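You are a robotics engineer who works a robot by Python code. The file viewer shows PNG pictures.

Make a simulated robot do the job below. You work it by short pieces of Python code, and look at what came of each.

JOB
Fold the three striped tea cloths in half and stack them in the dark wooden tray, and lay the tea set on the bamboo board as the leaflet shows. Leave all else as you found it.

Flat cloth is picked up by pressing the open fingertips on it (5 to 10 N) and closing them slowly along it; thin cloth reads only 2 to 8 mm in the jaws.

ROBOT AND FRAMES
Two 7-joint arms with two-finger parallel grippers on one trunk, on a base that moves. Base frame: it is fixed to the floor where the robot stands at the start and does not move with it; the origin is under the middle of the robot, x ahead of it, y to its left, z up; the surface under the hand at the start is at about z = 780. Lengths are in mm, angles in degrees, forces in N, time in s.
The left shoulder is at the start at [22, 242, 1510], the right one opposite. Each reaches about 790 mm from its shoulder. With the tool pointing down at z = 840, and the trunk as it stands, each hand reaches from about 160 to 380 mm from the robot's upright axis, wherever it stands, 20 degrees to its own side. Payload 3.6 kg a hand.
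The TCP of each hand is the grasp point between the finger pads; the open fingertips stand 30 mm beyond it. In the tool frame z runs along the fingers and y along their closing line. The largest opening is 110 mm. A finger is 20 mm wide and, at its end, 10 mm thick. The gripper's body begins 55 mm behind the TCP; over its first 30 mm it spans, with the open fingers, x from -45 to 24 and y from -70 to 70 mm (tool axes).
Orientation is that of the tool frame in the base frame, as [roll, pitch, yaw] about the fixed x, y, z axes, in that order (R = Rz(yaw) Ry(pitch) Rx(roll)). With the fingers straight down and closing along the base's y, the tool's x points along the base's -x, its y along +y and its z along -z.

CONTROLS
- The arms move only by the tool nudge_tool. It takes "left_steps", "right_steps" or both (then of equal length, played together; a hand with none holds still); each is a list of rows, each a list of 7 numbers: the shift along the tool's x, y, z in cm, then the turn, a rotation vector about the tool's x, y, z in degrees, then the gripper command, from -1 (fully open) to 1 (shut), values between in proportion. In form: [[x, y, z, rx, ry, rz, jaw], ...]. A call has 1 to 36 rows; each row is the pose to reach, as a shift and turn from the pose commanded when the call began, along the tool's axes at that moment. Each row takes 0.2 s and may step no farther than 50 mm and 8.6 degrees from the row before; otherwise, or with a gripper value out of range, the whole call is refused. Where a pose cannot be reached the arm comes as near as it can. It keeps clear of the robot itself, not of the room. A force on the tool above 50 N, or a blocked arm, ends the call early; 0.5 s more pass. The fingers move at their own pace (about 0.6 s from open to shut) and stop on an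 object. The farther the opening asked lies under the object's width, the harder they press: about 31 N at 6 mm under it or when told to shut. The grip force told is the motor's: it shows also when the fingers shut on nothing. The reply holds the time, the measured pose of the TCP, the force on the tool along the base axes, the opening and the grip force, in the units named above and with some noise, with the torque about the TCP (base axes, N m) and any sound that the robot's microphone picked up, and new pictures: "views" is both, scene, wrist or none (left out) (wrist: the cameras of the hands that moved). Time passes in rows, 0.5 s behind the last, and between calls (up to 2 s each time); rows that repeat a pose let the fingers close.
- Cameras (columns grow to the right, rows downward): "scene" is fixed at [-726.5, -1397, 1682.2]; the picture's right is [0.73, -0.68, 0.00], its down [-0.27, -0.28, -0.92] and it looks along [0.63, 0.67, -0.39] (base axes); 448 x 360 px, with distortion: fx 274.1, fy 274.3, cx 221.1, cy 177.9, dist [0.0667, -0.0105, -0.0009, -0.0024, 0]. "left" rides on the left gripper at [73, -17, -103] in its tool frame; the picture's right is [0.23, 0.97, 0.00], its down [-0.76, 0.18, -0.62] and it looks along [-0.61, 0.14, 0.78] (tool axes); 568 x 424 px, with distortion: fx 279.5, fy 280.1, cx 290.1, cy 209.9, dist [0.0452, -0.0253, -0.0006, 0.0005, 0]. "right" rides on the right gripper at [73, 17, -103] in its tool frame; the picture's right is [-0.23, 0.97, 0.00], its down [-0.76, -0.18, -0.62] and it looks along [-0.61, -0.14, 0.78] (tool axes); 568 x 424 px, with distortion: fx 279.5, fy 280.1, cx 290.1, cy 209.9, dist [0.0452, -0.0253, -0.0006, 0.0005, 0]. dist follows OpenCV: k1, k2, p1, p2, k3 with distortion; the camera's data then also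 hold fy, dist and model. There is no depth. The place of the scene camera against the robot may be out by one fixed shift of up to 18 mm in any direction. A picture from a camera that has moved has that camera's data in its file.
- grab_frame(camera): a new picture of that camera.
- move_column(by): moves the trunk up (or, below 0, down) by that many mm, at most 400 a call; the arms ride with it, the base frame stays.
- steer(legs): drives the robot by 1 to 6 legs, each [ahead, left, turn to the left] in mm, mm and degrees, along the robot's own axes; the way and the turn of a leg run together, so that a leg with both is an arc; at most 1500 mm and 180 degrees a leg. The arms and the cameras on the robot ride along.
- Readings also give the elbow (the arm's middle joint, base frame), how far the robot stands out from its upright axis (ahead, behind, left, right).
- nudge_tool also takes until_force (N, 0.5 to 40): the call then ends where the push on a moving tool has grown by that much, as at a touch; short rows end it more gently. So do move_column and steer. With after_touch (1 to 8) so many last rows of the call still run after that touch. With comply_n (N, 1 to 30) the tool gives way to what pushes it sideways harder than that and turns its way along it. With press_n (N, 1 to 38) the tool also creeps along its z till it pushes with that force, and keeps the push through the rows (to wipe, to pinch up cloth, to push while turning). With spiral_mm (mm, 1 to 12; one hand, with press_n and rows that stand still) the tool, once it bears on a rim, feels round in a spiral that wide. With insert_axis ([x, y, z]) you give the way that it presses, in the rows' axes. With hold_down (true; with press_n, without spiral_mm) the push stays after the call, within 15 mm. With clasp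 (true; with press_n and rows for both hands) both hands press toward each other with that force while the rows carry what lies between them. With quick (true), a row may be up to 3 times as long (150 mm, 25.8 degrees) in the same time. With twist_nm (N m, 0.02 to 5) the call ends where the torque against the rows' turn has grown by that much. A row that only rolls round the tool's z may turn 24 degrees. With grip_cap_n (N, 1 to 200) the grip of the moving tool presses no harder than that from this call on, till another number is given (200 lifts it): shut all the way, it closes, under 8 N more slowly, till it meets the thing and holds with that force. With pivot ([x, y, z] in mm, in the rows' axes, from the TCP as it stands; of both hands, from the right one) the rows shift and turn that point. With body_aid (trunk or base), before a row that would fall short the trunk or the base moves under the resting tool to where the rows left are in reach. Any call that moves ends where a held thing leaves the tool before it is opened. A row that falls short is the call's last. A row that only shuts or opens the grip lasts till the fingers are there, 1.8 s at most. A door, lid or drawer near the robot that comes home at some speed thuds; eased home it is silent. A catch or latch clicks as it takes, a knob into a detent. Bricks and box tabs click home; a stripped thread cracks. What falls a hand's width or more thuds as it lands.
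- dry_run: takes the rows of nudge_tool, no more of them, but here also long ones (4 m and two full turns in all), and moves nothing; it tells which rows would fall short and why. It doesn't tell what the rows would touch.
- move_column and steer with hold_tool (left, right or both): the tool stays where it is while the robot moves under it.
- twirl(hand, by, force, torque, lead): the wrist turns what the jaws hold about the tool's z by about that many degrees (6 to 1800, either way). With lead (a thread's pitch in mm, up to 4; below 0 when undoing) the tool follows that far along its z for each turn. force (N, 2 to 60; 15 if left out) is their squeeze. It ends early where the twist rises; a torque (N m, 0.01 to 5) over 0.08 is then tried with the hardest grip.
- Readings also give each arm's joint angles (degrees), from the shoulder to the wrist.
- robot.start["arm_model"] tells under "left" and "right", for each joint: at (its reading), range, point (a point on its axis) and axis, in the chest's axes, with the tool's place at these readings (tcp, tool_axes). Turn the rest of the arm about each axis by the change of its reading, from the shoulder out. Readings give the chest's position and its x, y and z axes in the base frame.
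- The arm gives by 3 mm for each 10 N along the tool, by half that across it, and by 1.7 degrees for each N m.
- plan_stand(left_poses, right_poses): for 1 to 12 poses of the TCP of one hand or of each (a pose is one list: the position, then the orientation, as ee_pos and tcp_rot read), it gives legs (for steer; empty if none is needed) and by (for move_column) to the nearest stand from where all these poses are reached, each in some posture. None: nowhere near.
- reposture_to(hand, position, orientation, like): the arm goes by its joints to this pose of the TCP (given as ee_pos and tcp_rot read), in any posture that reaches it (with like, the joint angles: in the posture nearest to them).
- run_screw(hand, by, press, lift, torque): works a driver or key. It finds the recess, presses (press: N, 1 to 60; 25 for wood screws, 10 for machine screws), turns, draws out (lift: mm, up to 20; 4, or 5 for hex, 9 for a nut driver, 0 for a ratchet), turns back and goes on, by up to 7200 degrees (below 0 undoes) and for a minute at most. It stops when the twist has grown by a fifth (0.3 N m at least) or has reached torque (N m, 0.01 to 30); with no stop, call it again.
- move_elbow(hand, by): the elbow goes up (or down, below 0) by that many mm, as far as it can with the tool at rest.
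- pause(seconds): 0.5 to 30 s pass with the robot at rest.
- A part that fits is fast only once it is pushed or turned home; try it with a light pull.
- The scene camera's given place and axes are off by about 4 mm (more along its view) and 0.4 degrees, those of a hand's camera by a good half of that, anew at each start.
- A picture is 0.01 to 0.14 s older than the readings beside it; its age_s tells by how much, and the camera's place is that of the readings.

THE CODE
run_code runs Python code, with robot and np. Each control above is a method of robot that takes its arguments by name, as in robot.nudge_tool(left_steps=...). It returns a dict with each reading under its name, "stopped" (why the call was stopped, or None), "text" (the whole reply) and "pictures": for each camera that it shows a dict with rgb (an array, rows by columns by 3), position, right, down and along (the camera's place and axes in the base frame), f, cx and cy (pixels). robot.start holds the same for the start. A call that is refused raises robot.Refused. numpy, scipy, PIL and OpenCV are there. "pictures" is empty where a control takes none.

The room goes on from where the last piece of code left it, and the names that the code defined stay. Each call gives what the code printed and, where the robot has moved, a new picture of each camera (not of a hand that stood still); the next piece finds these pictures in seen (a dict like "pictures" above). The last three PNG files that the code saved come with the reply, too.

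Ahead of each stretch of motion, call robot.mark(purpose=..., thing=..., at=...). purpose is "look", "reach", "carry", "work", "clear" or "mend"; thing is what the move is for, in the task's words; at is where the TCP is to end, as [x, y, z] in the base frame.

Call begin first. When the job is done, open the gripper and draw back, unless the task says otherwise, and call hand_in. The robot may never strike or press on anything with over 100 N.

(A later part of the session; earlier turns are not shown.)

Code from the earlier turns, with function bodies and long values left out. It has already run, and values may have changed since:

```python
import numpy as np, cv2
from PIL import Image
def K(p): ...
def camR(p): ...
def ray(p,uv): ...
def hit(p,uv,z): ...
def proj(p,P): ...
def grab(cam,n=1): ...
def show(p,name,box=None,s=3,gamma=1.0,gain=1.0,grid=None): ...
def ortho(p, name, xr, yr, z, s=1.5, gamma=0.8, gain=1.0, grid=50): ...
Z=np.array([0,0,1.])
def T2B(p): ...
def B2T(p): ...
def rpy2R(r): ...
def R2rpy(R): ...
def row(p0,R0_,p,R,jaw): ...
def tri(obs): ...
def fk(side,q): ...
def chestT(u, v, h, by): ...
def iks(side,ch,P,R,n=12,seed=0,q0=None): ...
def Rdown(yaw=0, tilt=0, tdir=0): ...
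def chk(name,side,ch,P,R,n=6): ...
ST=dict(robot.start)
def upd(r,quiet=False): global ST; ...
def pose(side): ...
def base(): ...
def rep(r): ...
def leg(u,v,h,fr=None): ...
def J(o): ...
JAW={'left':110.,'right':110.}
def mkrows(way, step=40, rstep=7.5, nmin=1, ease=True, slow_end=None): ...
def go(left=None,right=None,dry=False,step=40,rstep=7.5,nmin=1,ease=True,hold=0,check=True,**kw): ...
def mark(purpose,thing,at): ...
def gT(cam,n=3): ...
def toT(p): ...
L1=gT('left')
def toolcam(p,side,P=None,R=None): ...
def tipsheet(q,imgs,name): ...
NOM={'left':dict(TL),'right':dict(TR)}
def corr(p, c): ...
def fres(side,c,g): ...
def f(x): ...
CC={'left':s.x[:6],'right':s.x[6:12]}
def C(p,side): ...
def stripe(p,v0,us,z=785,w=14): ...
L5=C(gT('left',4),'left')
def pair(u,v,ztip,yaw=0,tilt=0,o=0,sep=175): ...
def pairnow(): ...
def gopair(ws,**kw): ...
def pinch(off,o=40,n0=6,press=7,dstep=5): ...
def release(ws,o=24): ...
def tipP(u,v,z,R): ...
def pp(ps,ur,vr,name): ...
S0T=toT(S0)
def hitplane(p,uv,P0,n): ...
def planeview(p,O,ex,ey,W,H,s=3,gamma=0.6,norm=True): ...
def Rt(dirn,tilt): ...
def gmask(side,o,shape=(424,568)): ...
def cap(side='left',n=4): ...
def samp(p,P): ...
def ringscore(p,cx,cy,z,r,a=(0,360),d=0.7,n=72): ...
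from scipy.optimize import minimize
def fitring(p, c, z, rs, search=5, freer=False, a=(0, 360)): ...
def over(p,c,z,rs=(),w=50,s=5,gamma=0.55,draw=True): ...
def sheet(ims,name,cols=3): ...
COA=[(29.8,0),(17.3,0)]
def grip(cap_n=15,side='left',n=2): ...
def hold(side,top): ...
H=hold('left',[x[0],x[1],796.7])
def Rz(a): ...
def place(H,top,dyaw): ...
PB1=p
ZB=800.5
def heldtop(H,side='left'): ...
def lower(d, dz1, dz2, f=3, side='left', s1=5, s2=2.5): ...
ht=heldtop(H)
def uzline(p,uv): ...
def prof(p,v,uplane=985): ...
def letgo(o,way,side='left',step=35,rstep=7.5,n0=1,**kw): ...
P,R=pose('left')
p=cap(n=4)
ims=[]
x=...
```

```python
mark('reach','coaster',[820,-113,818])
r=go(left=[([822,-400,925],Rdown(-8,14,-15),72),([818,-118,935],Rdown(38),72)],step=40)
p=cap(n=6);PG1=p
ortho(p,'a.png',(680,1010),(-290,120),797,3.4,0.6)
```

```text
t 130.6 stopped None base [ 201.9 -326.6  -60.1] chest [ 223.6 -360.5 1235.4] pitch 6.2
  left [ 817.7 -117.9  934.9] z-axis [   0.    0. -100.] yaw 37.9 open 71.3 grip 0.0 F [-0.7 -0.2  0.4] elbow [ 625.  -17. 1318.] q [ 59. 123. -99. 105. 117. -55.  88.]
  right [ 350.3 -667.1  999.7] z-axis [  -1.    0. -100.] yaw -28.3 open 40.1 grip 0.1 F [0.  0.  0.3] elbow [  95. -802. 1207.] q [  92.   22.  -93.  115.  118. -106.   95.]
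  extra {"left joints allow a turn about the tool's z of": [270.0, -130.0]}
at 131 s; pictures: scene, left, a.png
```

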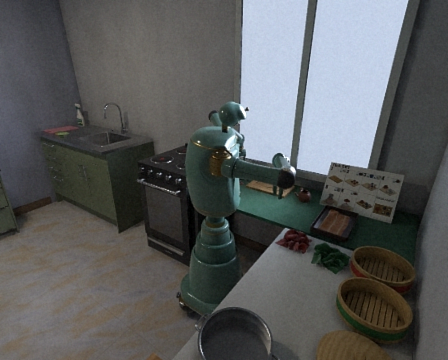

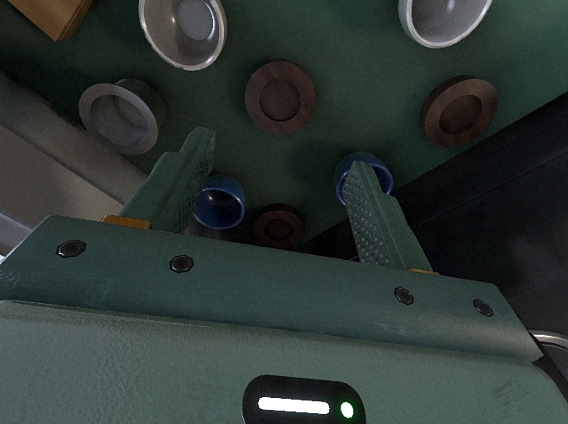

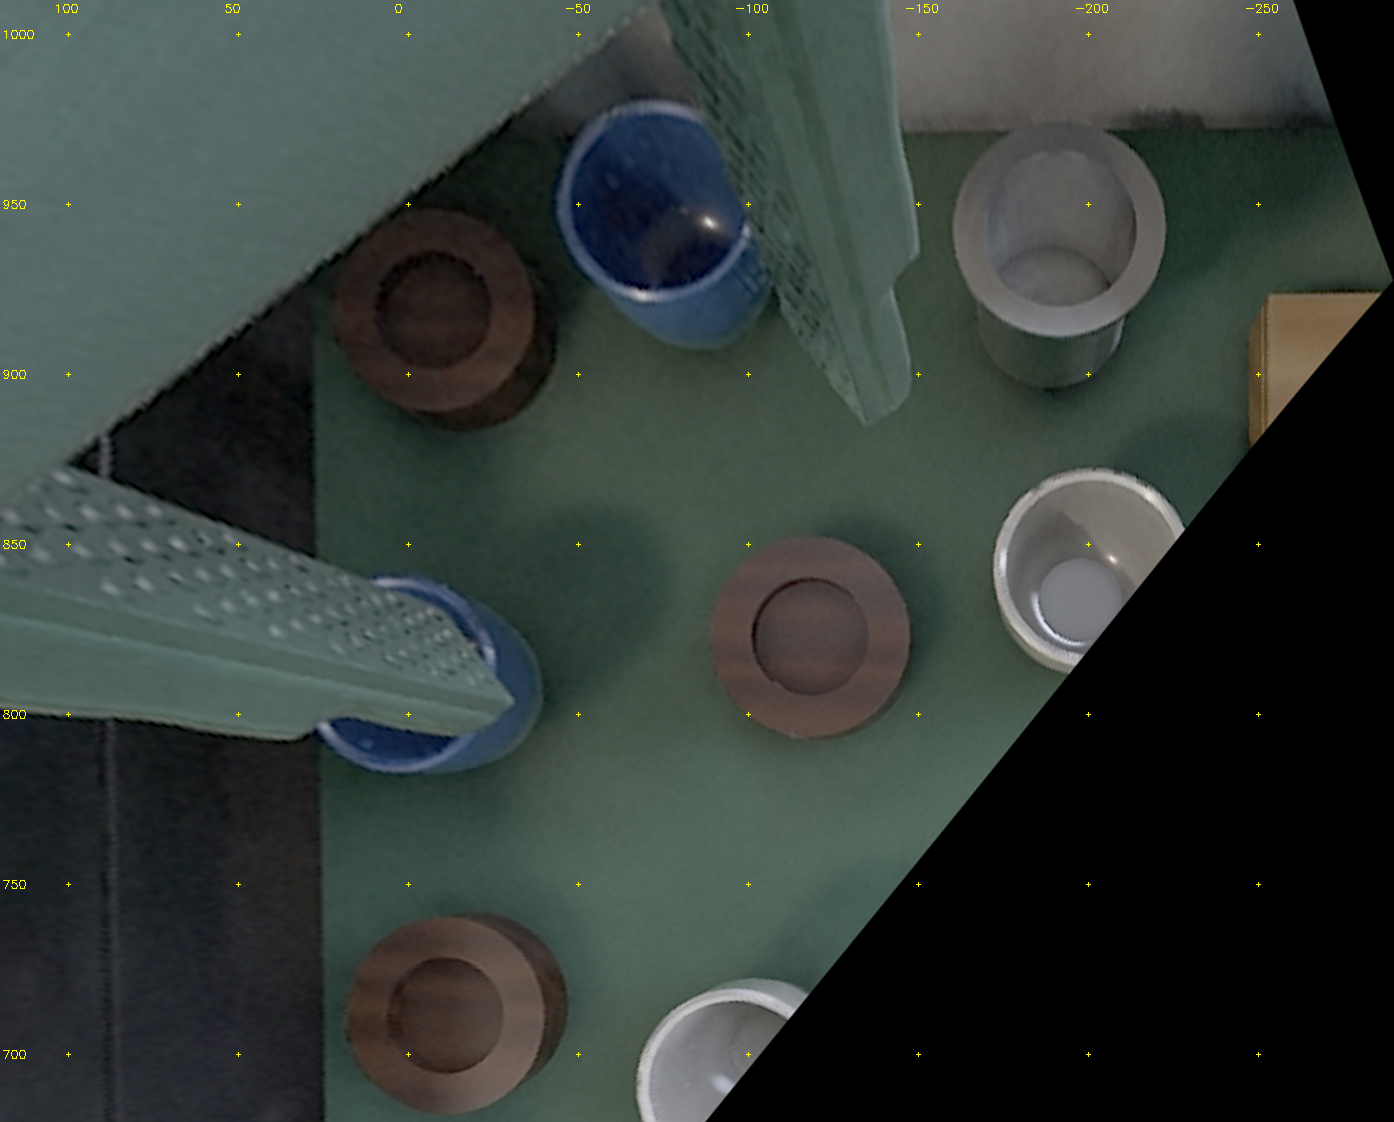

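```python
COA=[(30,0),(17.4,0)]
def fitz(p,c,z,rs,search=5):
    # centre and height, with the size known
    x=fitring(p,c,z,rs,search,True);o=p['position'];r0=np.mean([q[0] for q in rs])
    k=r0/(r0+x[2]);X=o+(np.array([x[0],x[1],z])-o)*k
    sc=lambda Y:-sum(ringscore(p,Y[0],Y[1],Y[2]+q[1],q[0],q[2] if len(q)>2 else (0,360)) for q in rs)
    d=(X-o)/np.linalg.norm(X-o)
    s=minimize(sc,X,method='Nelder-Mead',options=dict(initial_simplex=X+np.array([[0,0,0],[.5,0,0],[0,.5,0],d*1.5]),xatol=.03))
    return s.x
IT={}
for k,c in (('A',(712,-11)),('B',(823,-118)),('C',(918,-8))):
    IT[k]=fitring(PG1,c,796.7,COA,5);print(k,IT[k],fitz(PG1,c,796.7,COA))
Rg=Rdown(38)
r=go(left=[([*IT['B'],850],Rg,71),([*IT['B'],818.5],Rg,71)],step=25)
p=cap();X=fitz(p,IT['B'],796.7,COA,3);print('near',X,'in tool',pose('left')[1].T@(X-pose('left')[0]))
```

```text
A [711.4 -10.2] [709.8  -6.6 790.7]
B [ 823.  -117.9] [ 823.8 -117.2  793.5]
C [919.2  -6.9] [921.2  -4.9 793.1]
t 132.3 stopped None base [ 201.9 -326.6  -60.1] chest [ 223.6 -360.5 1235.5] pitch 6.2
  left [ 823.  -118.5  817.8] z-axis [   0.    0. -100.] yaw 37.9 open 71.3 grip 0.0 F [-0.2  0.5 -0.1] elbow [ 683.  -56. 1254.] q [  63.  105. -118.   91.  114.  -35.   82.]
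  right [ 350.3 -667.1  999.7] z-axis [  -1.    0. -100.] yaw -28.4 open 40.1 grip 0.1 F [0.1 0.1 0.1] elbow [  95. -802. 1207.] q [  92.   22.  -93.  115.  118. -106.   95.]
  extra {"left joints allow a turn about the tool's z of": [260.0, -130.0]}
near [ 822.6 -116.4  793.5] in tool [-0.9  1.9 24.3]
at 132 s; pictures: scene, left
```

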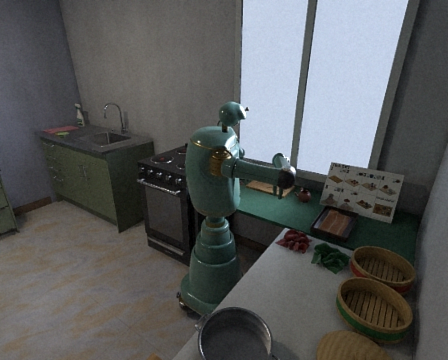

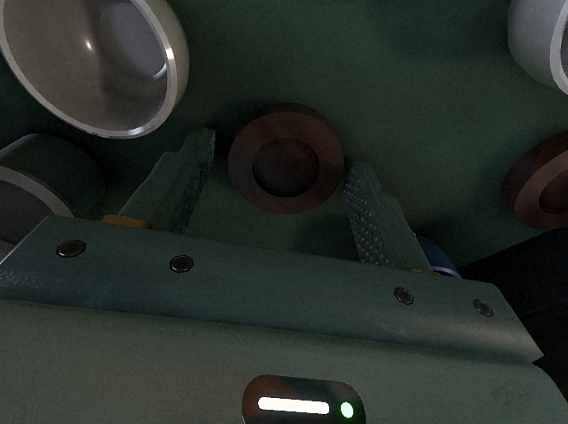

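```python
def grip(cap_n=15,d=(0,0,0),side='left'):
    q=[x/10 for x in d]+[0,0,0]
    rows=([q+[J(JAW[side])]] if np.any(d) else [])+[q+[1]]
    r=robot.nudge_tool(**{side+'_steps':rows},grip_cap_n=cap_n);JAW[side]=0;return upd(r,True)
def rep(r):
    P,R=pose('left')
    print('t',r.get('clock'),'stop:',str(r.get('stopped'))[:40],'L',P,'zax',(R[:,2]*100).round(0),'yaw',round(np.degrees(np.arctan2(-R[1,0],-R[0,0])),1),'open',ST['left_opening'],'grip',ST['left_grip_force'],'F',B2T(ST['left_ft_force']),'elbow',B2T(ST['left_elbow']).round(0),'q',np.round(ST['left_joint angles']))
    known=set(robot.start.keys());ex={k:v for k,v in r.items() if k not in known and 'allow' not in k and 'mean force' not in k and 'stopped in' not in k}
    if ex: print('  extra',ex)
    tl=[l for l in r.get('text','').split('\n') if l.split(':')[0] not in r]
    if tl: print('  text',tl)
r=grip(15,(0,1.7,2.5));rep(r)
p=cap();X=fitz(p,X[:2],X[2],COA,3);H=hold('left',X);print('held',X,H['off'])
REC={'BR':np.array([863.9,-522.7]),'BL':np.array([863,-437.7]),'FL':np.array([768.5,-438.3]),'FR':np.array([769.3,-523.5]),'POT':np.array([814.5,-326.5])}
mark('carry','coaster',[863,-438,832])
P,R=pose('left')
P1,R1_=place(H,[*REC['BL'],ZB+14+20],-38)
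go(left=[(P+[0,0,62],R,0),([835,-230,895],Rz(-14)@R,0),(P1+[-3,12,30],R1_,0),(P1,R1_,0)],dry=True)
```

```text
t 133.3 stop: None L [ 821.4 -117.6  816. ] zax [   0.    0. -100.] yaw 37.9 open 58.3 grip 15.0 F [-0.9  0.1  1.1] elbow [ 683.  -56. 1253.] q [  63.  105. -119.   91.  114.  -34.   82.]
held [ 822.  -116.6  795.4] [-1.   0.4 20.7]
DRY 13 rows: every row is in reach
at 133 s; pictures: scene, left
```

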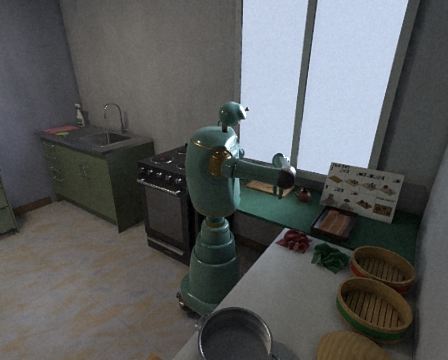

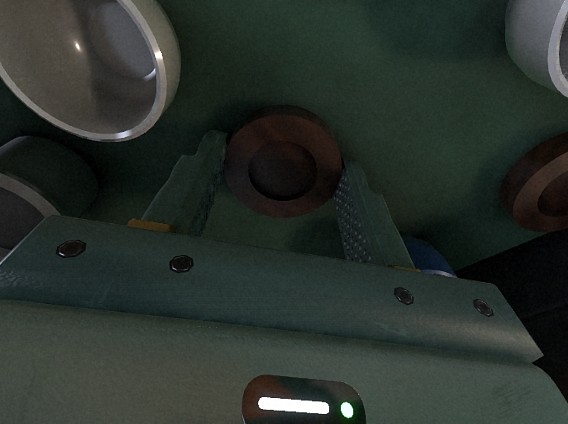

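```python
r=go(left=[(P+[0,0,62],R,0),([835,-230,895],Rz(-14)@R,0),(P1+[-3,12,30],R1_,0),(P1,R1_,0)],step=32)
def arcto(p,c,half=95):
    a=np.degrees(np.arctan2(p['position'][1]-c[1],p['position'][0]-c[0]));return (a-half,a+half)
def aimcoaster(key):
    p=cap(n=6);ht=heldtop(H);X=fitz(p,ht[:2],ht[2],COA,3)
    c=REC[key];arc=arcto(p,c,100);ims=[]
    T=fitz(p,c,ZB,[(31.4,0,arc)],5);T2=fitring(p,c,ZB,[(31.4,0,arc)],5)
    print('held pred',ht,'seen',X,'| recess free z',T,'fixed z',T2)
    ims=[over(p,T,T[2],[(31.4,0)],w=50,s=7),over(p,X,X[2],COA,w=50,s=7)];sheet(ims,'a.png')
    return p,X,T,T2
p,X,T,T2=aimcoaster('BL')
print('BR coaster',fitz(p,(864,-522.5),810.5,COA,4))
```

```text
t 136.8 stop: None L [ 863.2 -437.6  856.5] zax [   0.   -1. -100.] yaw -0.0 open 58.3 grip 14.2 F [-0.2 -0.1 -0.2] elbow [ 745. -203. 1173.] q [ 64.  73. -84.  82. 105. -76.  91.]
held pred [ 864.3 -437.3  835.8] seen [ 863.9 -437.   835.7] | recess free z [ 863.1 -436.9  799. ] fixed z [ 862.8 -437.1]
BR coaster [ 863.2 -521.7  811.5]
at 137 s; pictures: scene, left, a.png
```

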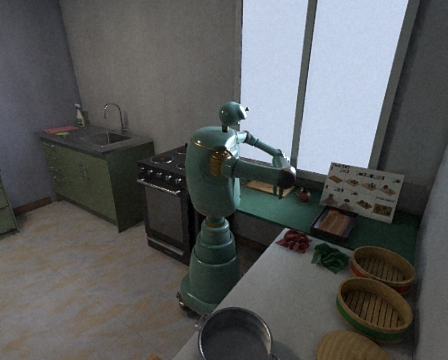

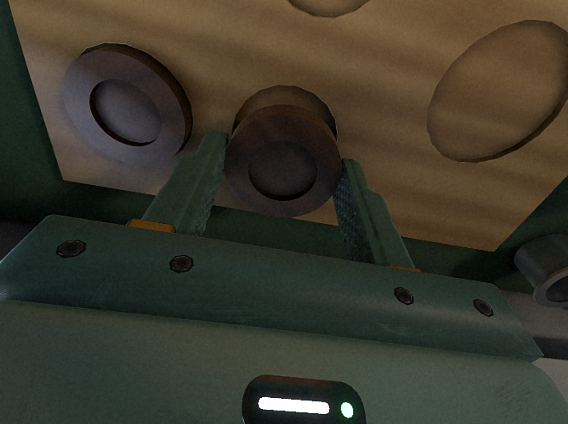

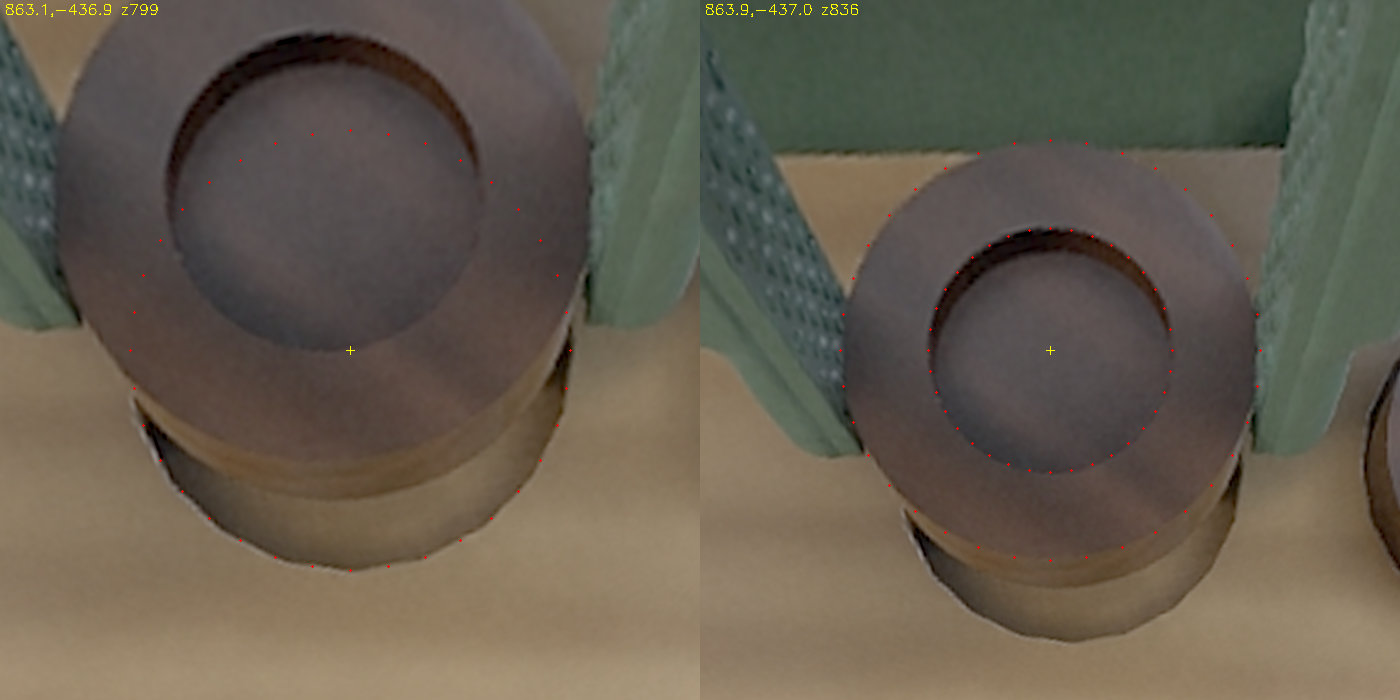

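```python
r=lower((T[:2]+T2)/2-X[:2],16,X[2]-807.5,s1=6)
print('top now',heldtop(H))
p=cap(n=4);ht=heldtop(H);X=fitz(p,ht[:2],ht[2],COA,3);print(X)
sheet([over(p,X,ZB,[(31.5,0)],w=55,s=7)],'a.png')
```

```text
t 139.0 stop: stopped in row 8 (left hand): the force  L [ 862.6 -437.6  832.3] zax [   0.   -1. -100.] yaw 0.1 open 58.3 grip 15.0 F [-0.7  0.4 -0.5] elbow [ 745. -211. 1162.] q [ 62.  71. -84.  78. 104. -72.  89.]
top now [ 863.7 -437.3  811.6]
[ 862.4 -437.3  812.7]
at 139 s; pictures: scene, left, a.png
```

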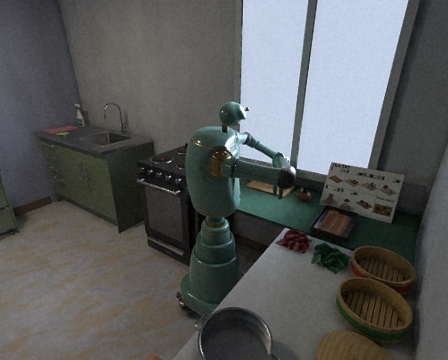

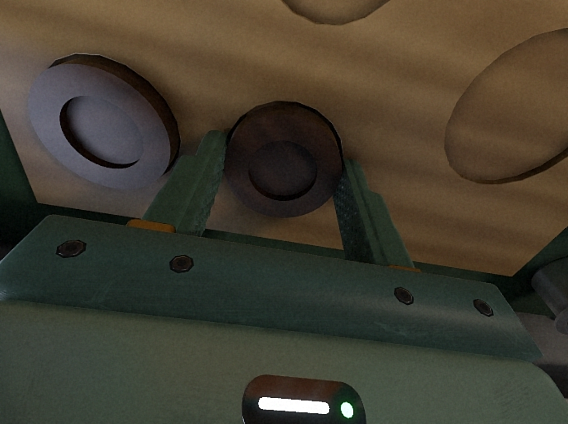

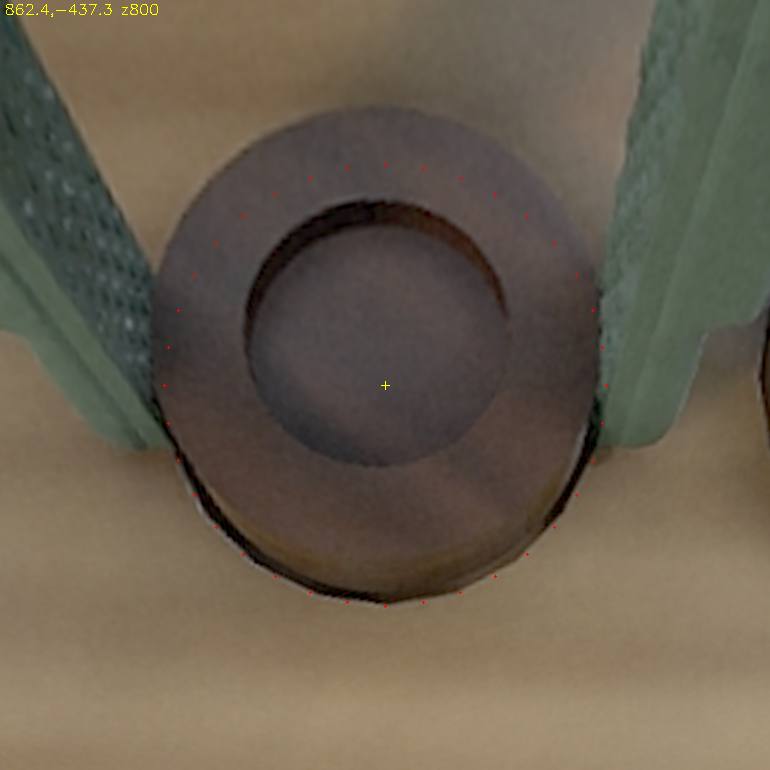

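```python
mark('reach','coaster',[711,-10,816])
P,R=pose('left')
r=letgo(68,[(P+[-2,0,35],R,70),([800,-300,915],Rdown(25),71),([722,-50,915],Rdown(80),71),([711,-10,870],Rdown(88),71)],step=40)
p=cap(n=8);PG2=p;X=fitz(p,IT['A'],794,COA,4);print(X)
ortho(p,'a.png',(560,900),(-150,150),795,3,0.55)
```

```text
t 143.1 stop: None L [711.  -10.  871.1] zax [   0.    0. -100.] yaw 88.2 open 71.3 grip 0.1 F [-0.8  0.7 -0.5] elbow [ 563.   22. 1308.] q [  69.  133. -128.  107.  105.  -35.  121.]
[710.1  -6.5 792.9]
at 143 s; pictures: scene, left, a.png
```

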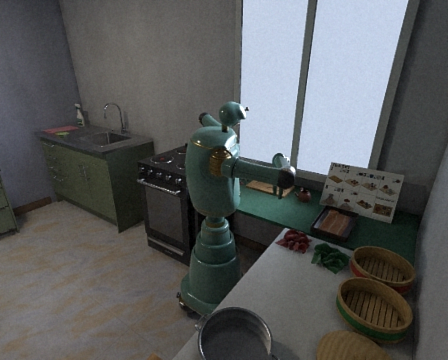

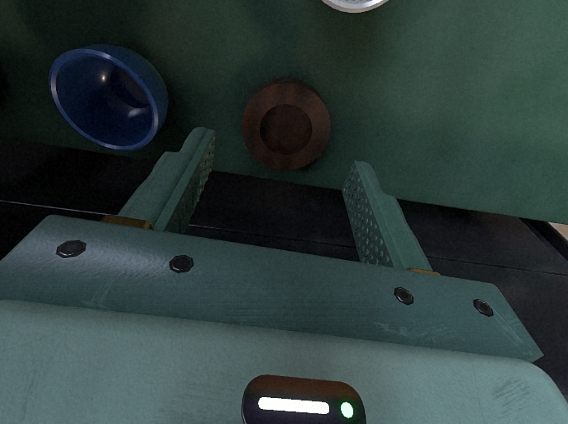

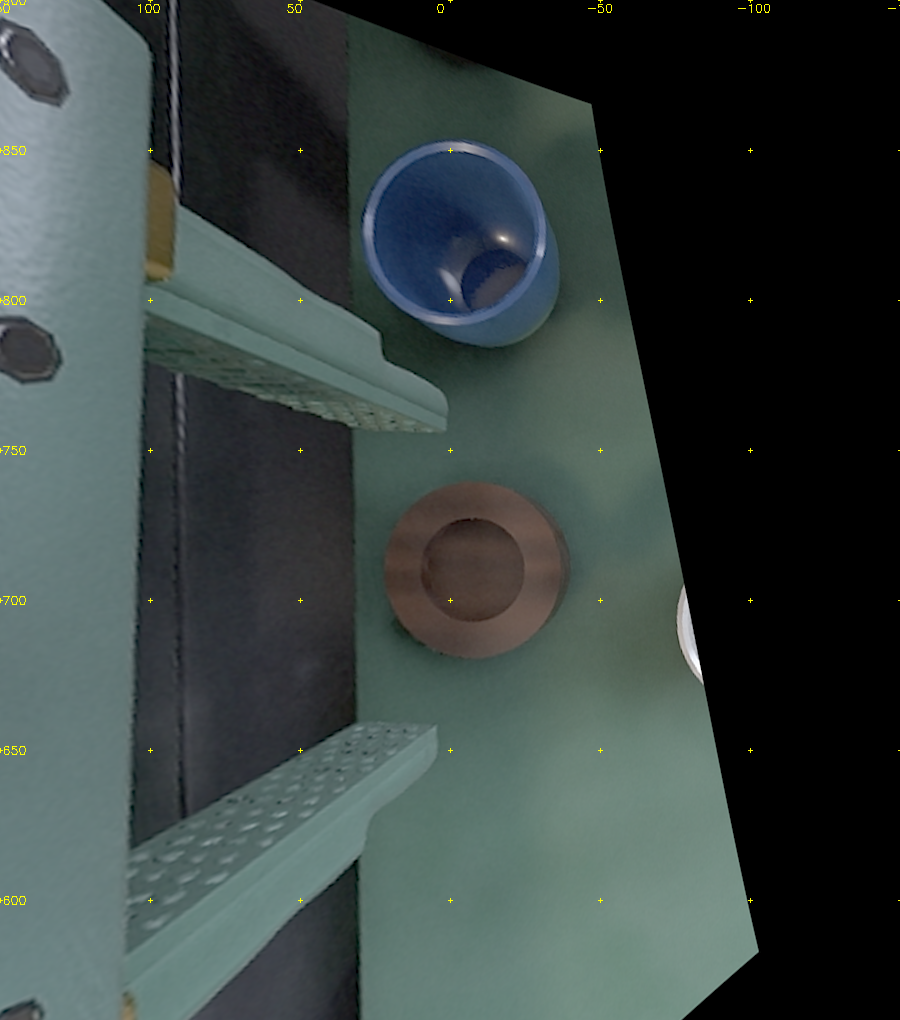

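```python
Rg=Rdown(88)
r=go(left=[([X[0],X[1]-0.5,835],Rg,70),([X[0],X[1]-0.5,X[2]+22],Rg,70)],step=20)
r=grip(15);rep(r)
p=cap(n=8);X=fitz(p,X[:2],X[2],COA,3);H=hold('left',X);print('held',X,H['off'])
assert 57<ST['left_opening']<60 and 18<H['off'][2]<25
mark('carry','coaster',[769,-523,832])
P,R=pose('left')
P1,R1_=place(H,[*REC['FR'],ZB+14+20],-88)
r=go(left=[(P+[0,-2,64],R,0),([722,-120,900],Rz(-18)@R,0),(P1+[-3,25,35],Rz(4)@R1_,0),(P1,R1_,0)],step=38)
p,X,T,T2=aimcoaster('FR')
print('BR coaster',fitz(p,(864,-522.5),810.5,COA,4),'BL',fitz(p,(863,-437.5),810.5,COA,4),'FL',fitring(p,REC['FL'],ZB,[(31.4,0)],5))
```

```text
t 144.4 stop: None L [709.9  -6.9 814.7] zax [   0.    0. -100.] yaw 87.6 open 71.3 grip 0.0 F [-0.3  0.2  0.2] elbow [ 586.   20. 1265.] q [  78.  127. -140.  100.  101.  -29.  121.]
t 145.3 stop: None L [710.   -6.9 815.3] zax [  -0.    0. -100.] yaw 87.6 open 58.3 grip 15.1 F [-0.6  0.   1. ] elbow [ 586.   20. 1266.] q [  78.  127. -140.  100.  102.  -29.  121.]
held [710.3  -7.7 793.4] [ 0.8 -0.4 21.9]
t 149.6 stop: None L [ 771.2 -522.1  857.4] zax [   1.   -0. -100.] yaw -0.1 open 58.3 grip 14.7 F [-0.1  0.5 -0.2] elbow [ 745. -253. 1154.] q [ 66.  63. -84.  92.  99. -83. 115.]
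held pred [ 770.5 -522.6  835.5] seen [ 769.8 -521.7  835.6] | recess free z [ 769.4 -522.9  798.8] fixed z [ 769.1 -522.9]
BR coaster [ 870.2 -520.5  803.3] BL [ 867.  -433.5  810.5] FL [ 768.1 -438.7]
at 150 s; pictures: scene, left, a.png
```

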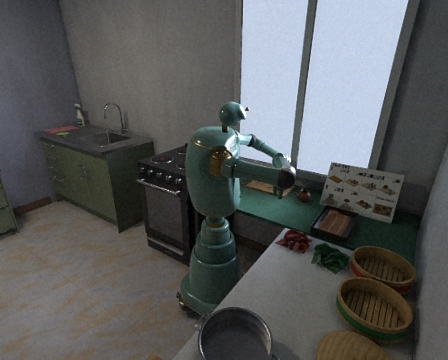

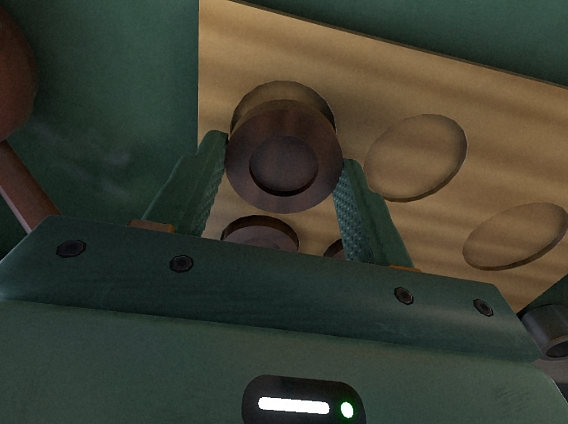

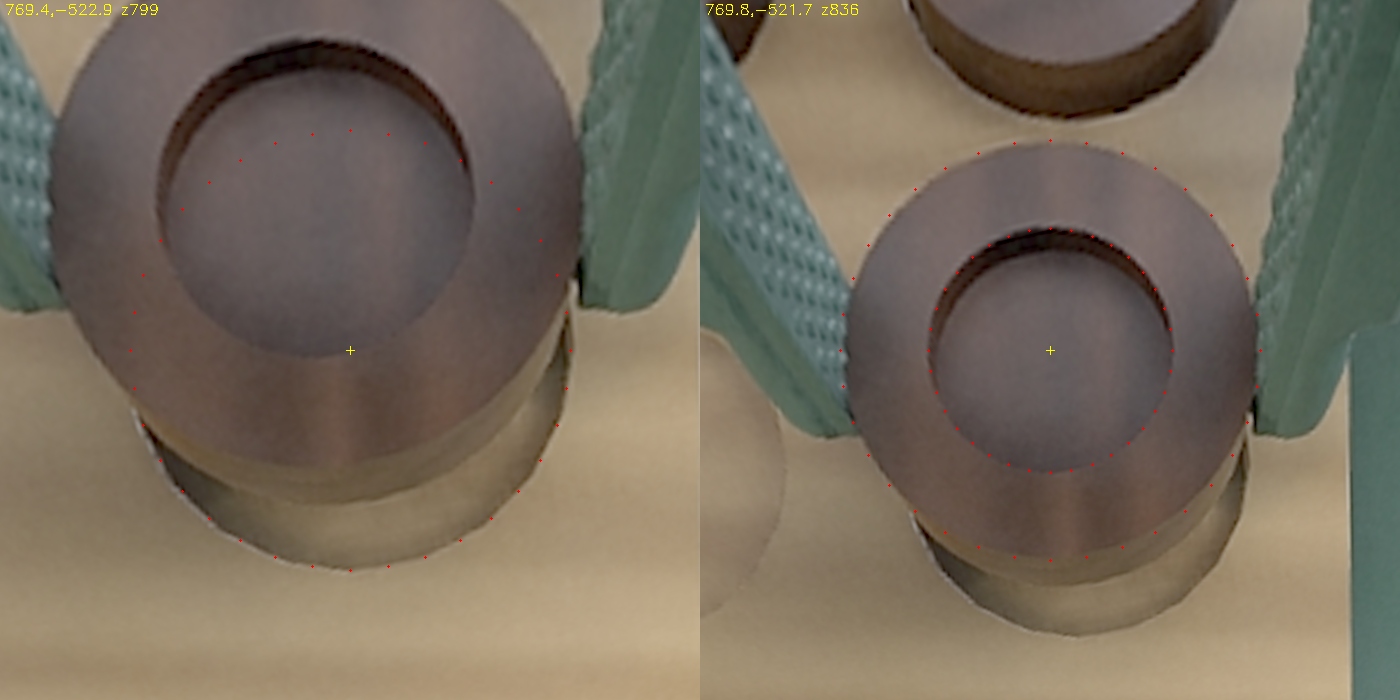

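```python
r=lower((T[:2]+T2)/2-X[:2],16,X[2]-807.5,s1=6)
print('top now',heldtop(H))
p=cap(n=4);ht=heldtop(H);X=fitz(p,ht[:2],ht[2],COA,3);print(X)
sheet([over(p,X,ZB,[(31.5,0)],w=55,s=7)],'a.png')
# oven side: the bright seam seen from two places
for q in (PG1,PG2,L5): print(q['position'])
im=[ortho(q,None,(740,880),(0,160),795,4,0.5,grid=20) for q in (PG1,PG2)]
ortho(PG2,'b.png',(560,960),(0,260),795,3,0.45,grid=20)
ortho(C(L1,'left'),'c.png',(350,760),(-20,160),911,3,0.45,grid=20)
```

```text
t 152.0 stop: stopped in row 8 (left hand): the force  L [ 770.2 -524.   831.7] zax [   1.   -1. -100.] yaw -0.0 open 58.3 grip 15.3 F [0.  0.5 0.2] elbow [ 743. -261. 1141.] q [ 64.  61. -84.  89.  96. -79. 113.]
top now [ 769.5 -524.5  809.8]
[ 768.5 -523.8  810.5]
[ 768.8 -172.8 1036.6]
[722.2 -82.  973.1]
[ 554.3 -125.9 1130. ]
at 152 s; pictures: scene, left, a.png, b.png, c.png
```

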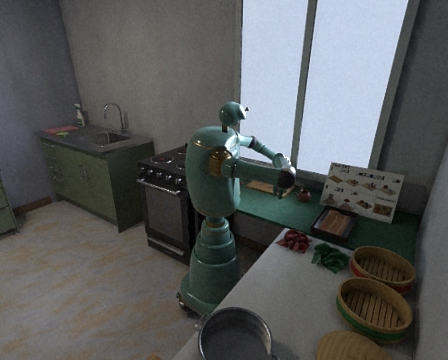

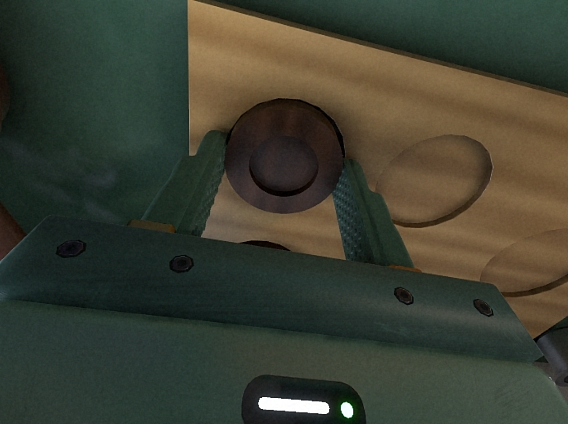

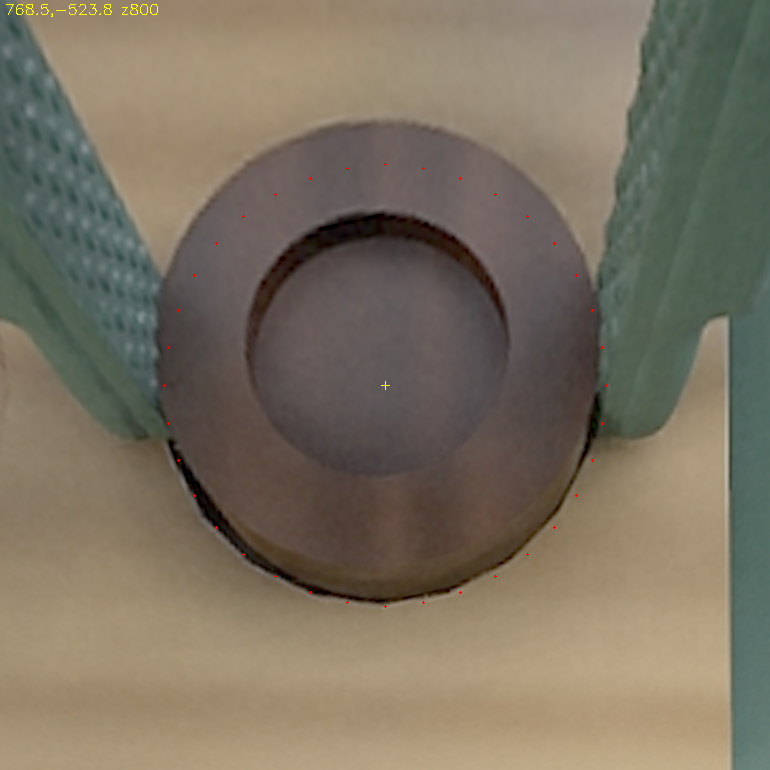

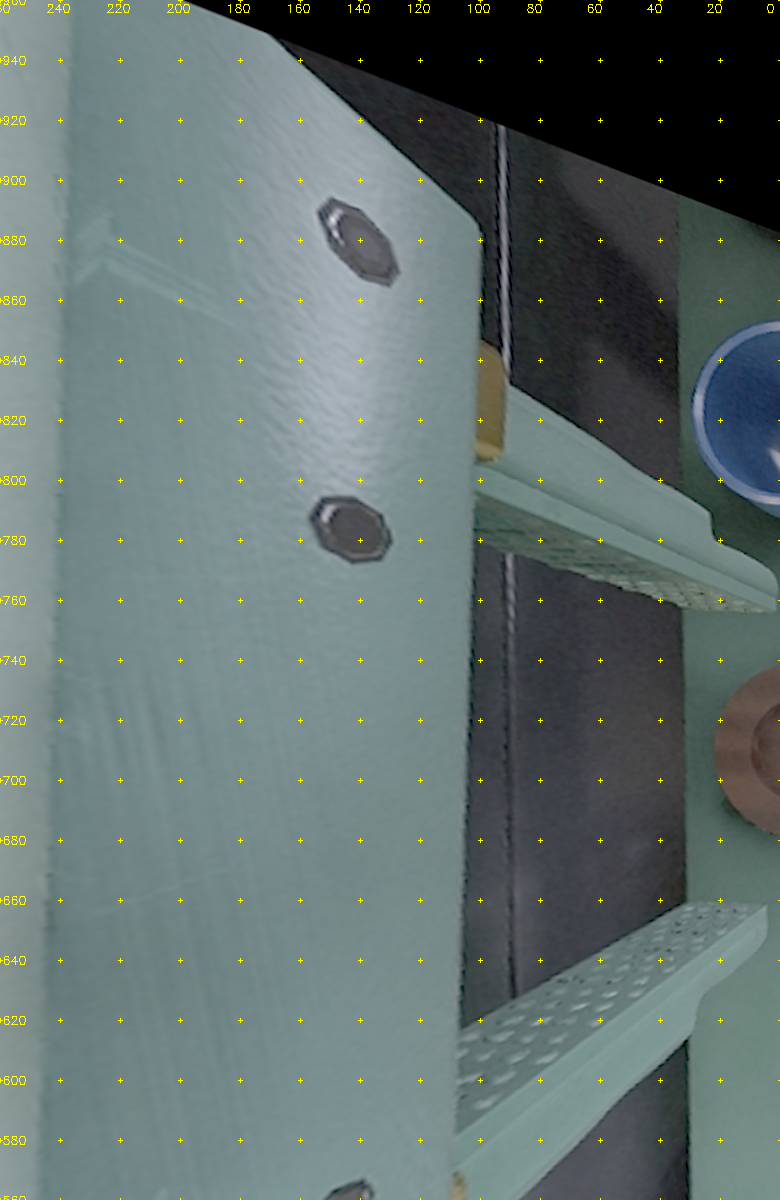

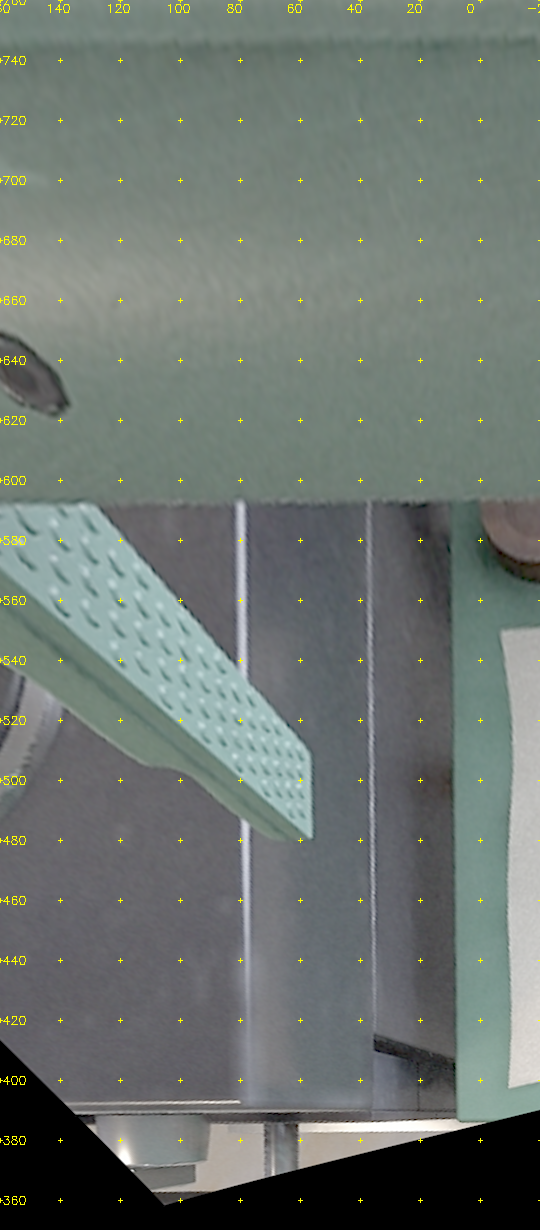

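```python
q=corr(NOM['left'],CC['left']);q['rgb']=PG2['rgb']
a=planeview(q,[9.5,-100,35],[0,1,0],[0,0,-1],200,100,6,0.5,False).copy()
for y in range(-100,101,10):
    for z in range(-60,36,10): cv2.circle(a,((y+100)*6,int((100-(35-z))*6)),1,(255,255,0),-1)
b=planeview(q,[24,-100,-40],[0,1,0],[0,0,-1],200,100,6,0.5,False).copy()
for y in range(-100,101,10):
    for z in range(-140,-39,10): cv2.circle(b,((y+100)*6,int((100-(-40-z))*6)),1,(255,255,0),-1)
Image.fromarray(np.vstack([b,a])).save('a.png')
# cups: rim outer and inner circles
ims=[]
for q_,c,z in ((PG2,(806,-9),826),(PG1,(806,-9),826),(PG1,(929,-85),826),(PG1,(833,-197),826),(PG1,(921,-189),826),(PG1,(704,-104),826)):
    x=fitring(q_,c,z,[(25,0)],7,True);print(x);ims.append(over(q_,x,z,[(25+x[2],0)],w=45,s=5.5))
sheet(ims,'b.png')
```

```text
[804.9 -15.5   0.2]
Traceback (most recent call last):
  File "code62", line 13, in <module>
    x=fitring(q_,c,z,[(25,0)],7,True);print(x);ims.append(over(q_,x,z,[(25+x[2],0)],w=45,s=5.5))
                                                          ~~~~^^^^^^^^^^^^^^^^^^^^^^^^^^^^^^^^^
  File "code44", line 43, in over
    cv2.drawMarker(a,(w*s,w*s),(255,255,0),cv2.MARKER_CROSS,9,1);cv2.putText(a,f'{c[0]:.1f},{c[1]:.1f} z{z:.0f}',(4,14),0,.5,(255,255,0),1)
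    ~~~~~~~~~~~~~~^^^^^^^^^^^^^^^^^^^^^^^^^^^^^^^^^^^^^^^^^^^^^^
cv2.error: OpenCV(4.12.0) :-1: error: (-5:Bad argument) in function 'drawMarker'
> Overload resolution failed:
>  - Can't parse 'position'. Sequence item with index 0 has a wrong type
>  - Can't parse 'position'. Sequence item with index 0 has a wrong type
at 152 s; pictures: a.png
```

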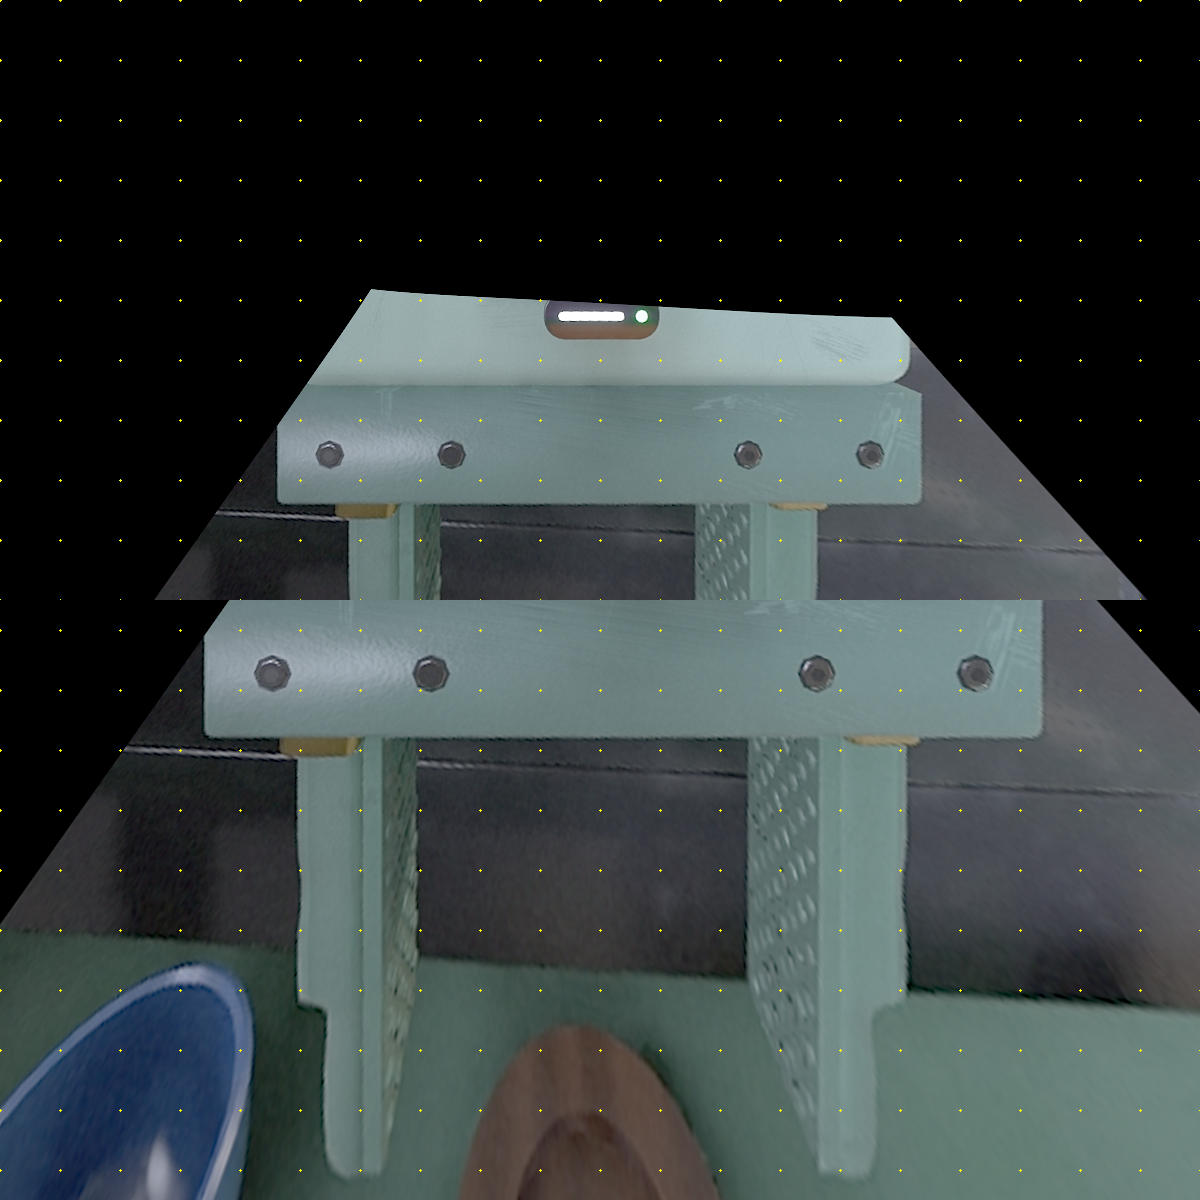

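```python
ims=[]
for q_,c,z in ((PG2,(806,-15),826),(PG1,(806,-15),826),(PG1,(929,-85),826),(PG1,(833,-197),826),(PG1,(921,-189),826),(PG1,(700,-108),826)):
    x=fitring(q_,c,z,[(25,0)],7,True);print(x);ims.append(over(q_,x,z,[(25+x[2],0)],w=45,s=5))
sheet(ims,'b.png')
mark('reach','coaster',[907,-6,814])
P,R=pose('left')
RcC=Rt(-4,26);G=tipP(921,-5.5,787,RcC)
r=letgo(68,[(P+[-1,0,35],R,70),([810,-330,915],Rt(-2,8),70),([850,-60,915],Rt(-4,23),70),(G-55*RcC[:,2],RcC,70)],step=40)
p=cap(n=8);PG3=p;X=fitz(p,IT['C'],794,COA,4);print(X)
ortho(p,'a.png',(800,1020),(-160,120),795,4,0.5,grid=20)
```

```text
[804.9 -15.5   0.2]
[806.  -21.    0.2]
[927.6 -84.8  -0.2]
[ 834.  -197.8    0.6]
[ 921.7 -189.3    2.6]
[ 700.3 -104.9   -0.1]
t 156.5 stop: None L [886.3  -3.6 866.1] zax [ 43.  -3. -90.] yaw -4.3 open 68.4 grip 0.1 F [-1.1  0.7  0.7] elbow [ 615.    3. 1257.] q [  79.  121. -130.   84.  106.  -14.   18.]
[918.3  -6.2 795.8]
at 156 s; pictures: scene, left, b.png, a.png
```

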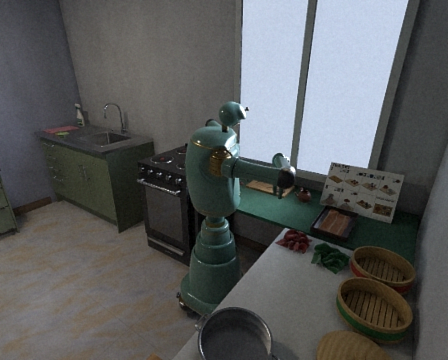

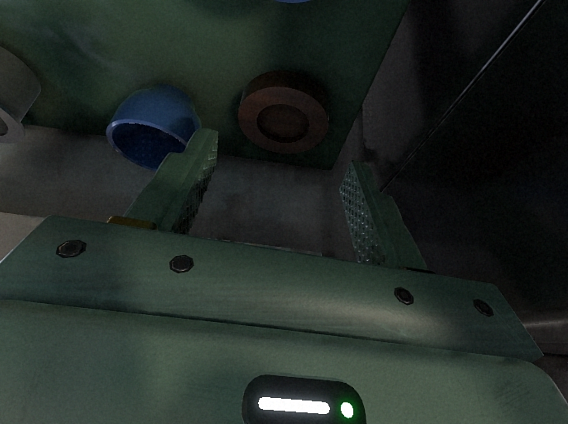

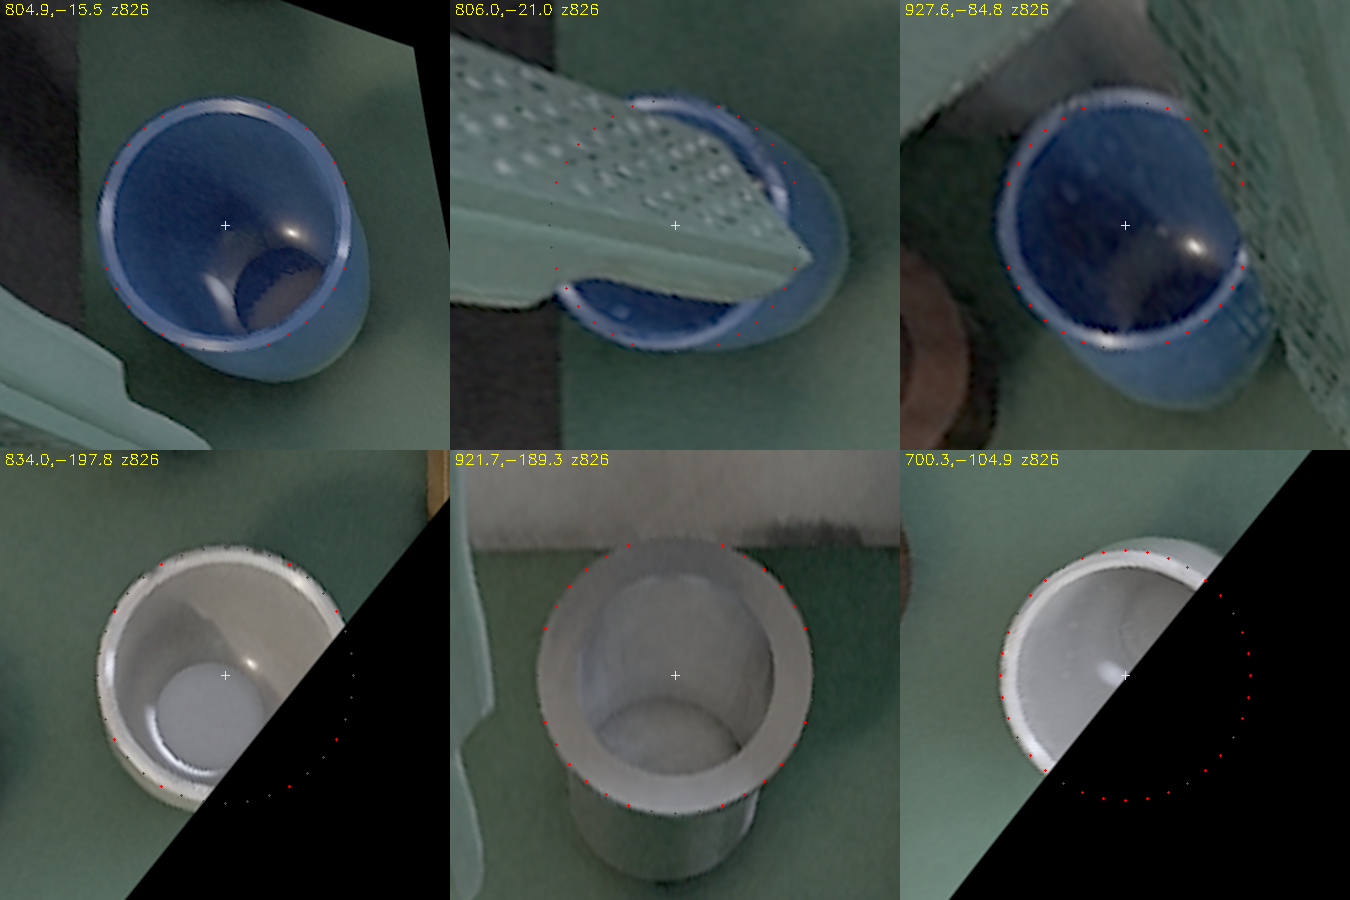

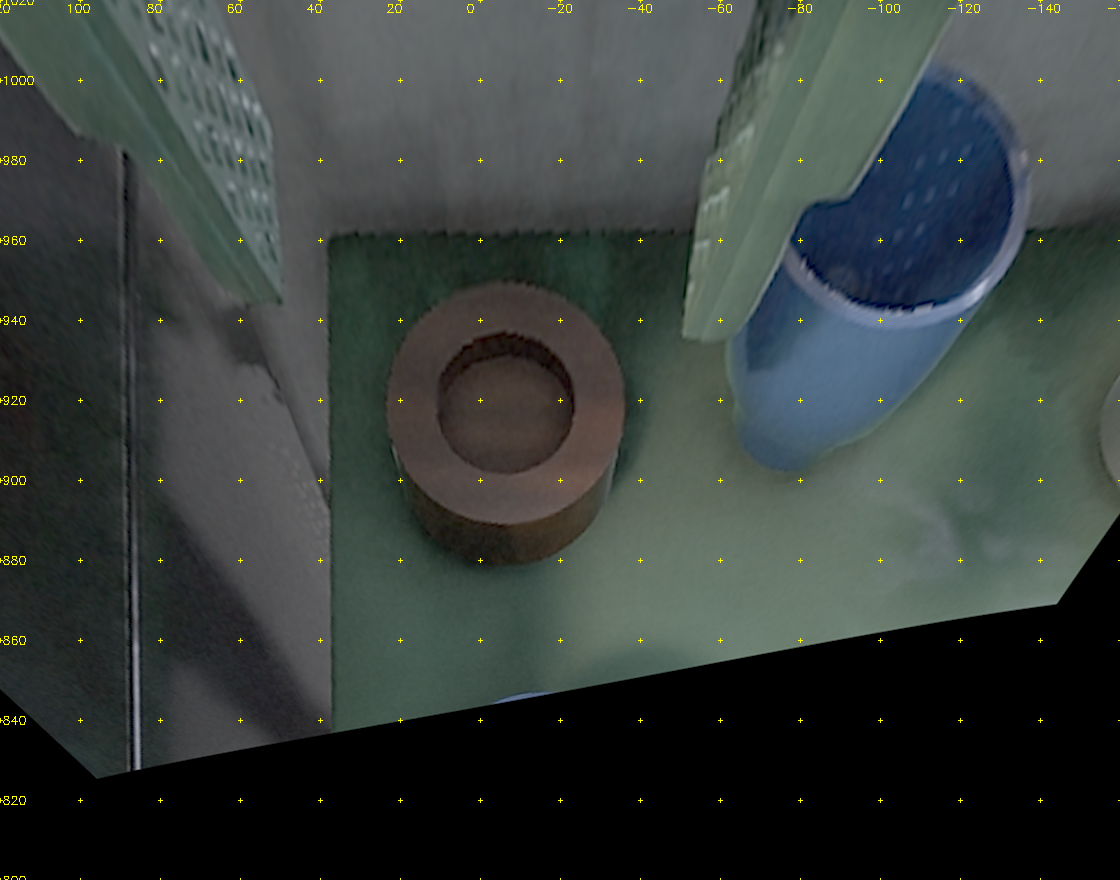

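```python
G=tipP(X[0]+1.5,X[1],X[2]-7,RcC)
r=go(left=[(G-25*RcC[:,2],RcC,68),(G,RcC,68)],step=12,until_force=6)
p=cap(n=8);X2=fitz(p,X[:2],X[2],COA,3);P,R=pose('left');print(X2,'in tool',R.T@(X2-P))
```

```text
t 159.1 stop: None L [907.3  -5.3 815.9] zax [ 44.  -3. -90.] yaw -4.1 open 68.4 grip 0.0 F [-0.9  0.5  0.8] elbow [ 627.   -6. 1200.] q [ 100.  117. -146.   71.  112.  -16.    8.]
[918.6  -5.9 794.6] in tool [-0.9  0.2 24.1]
at 159 s; pictures: scene, left
```

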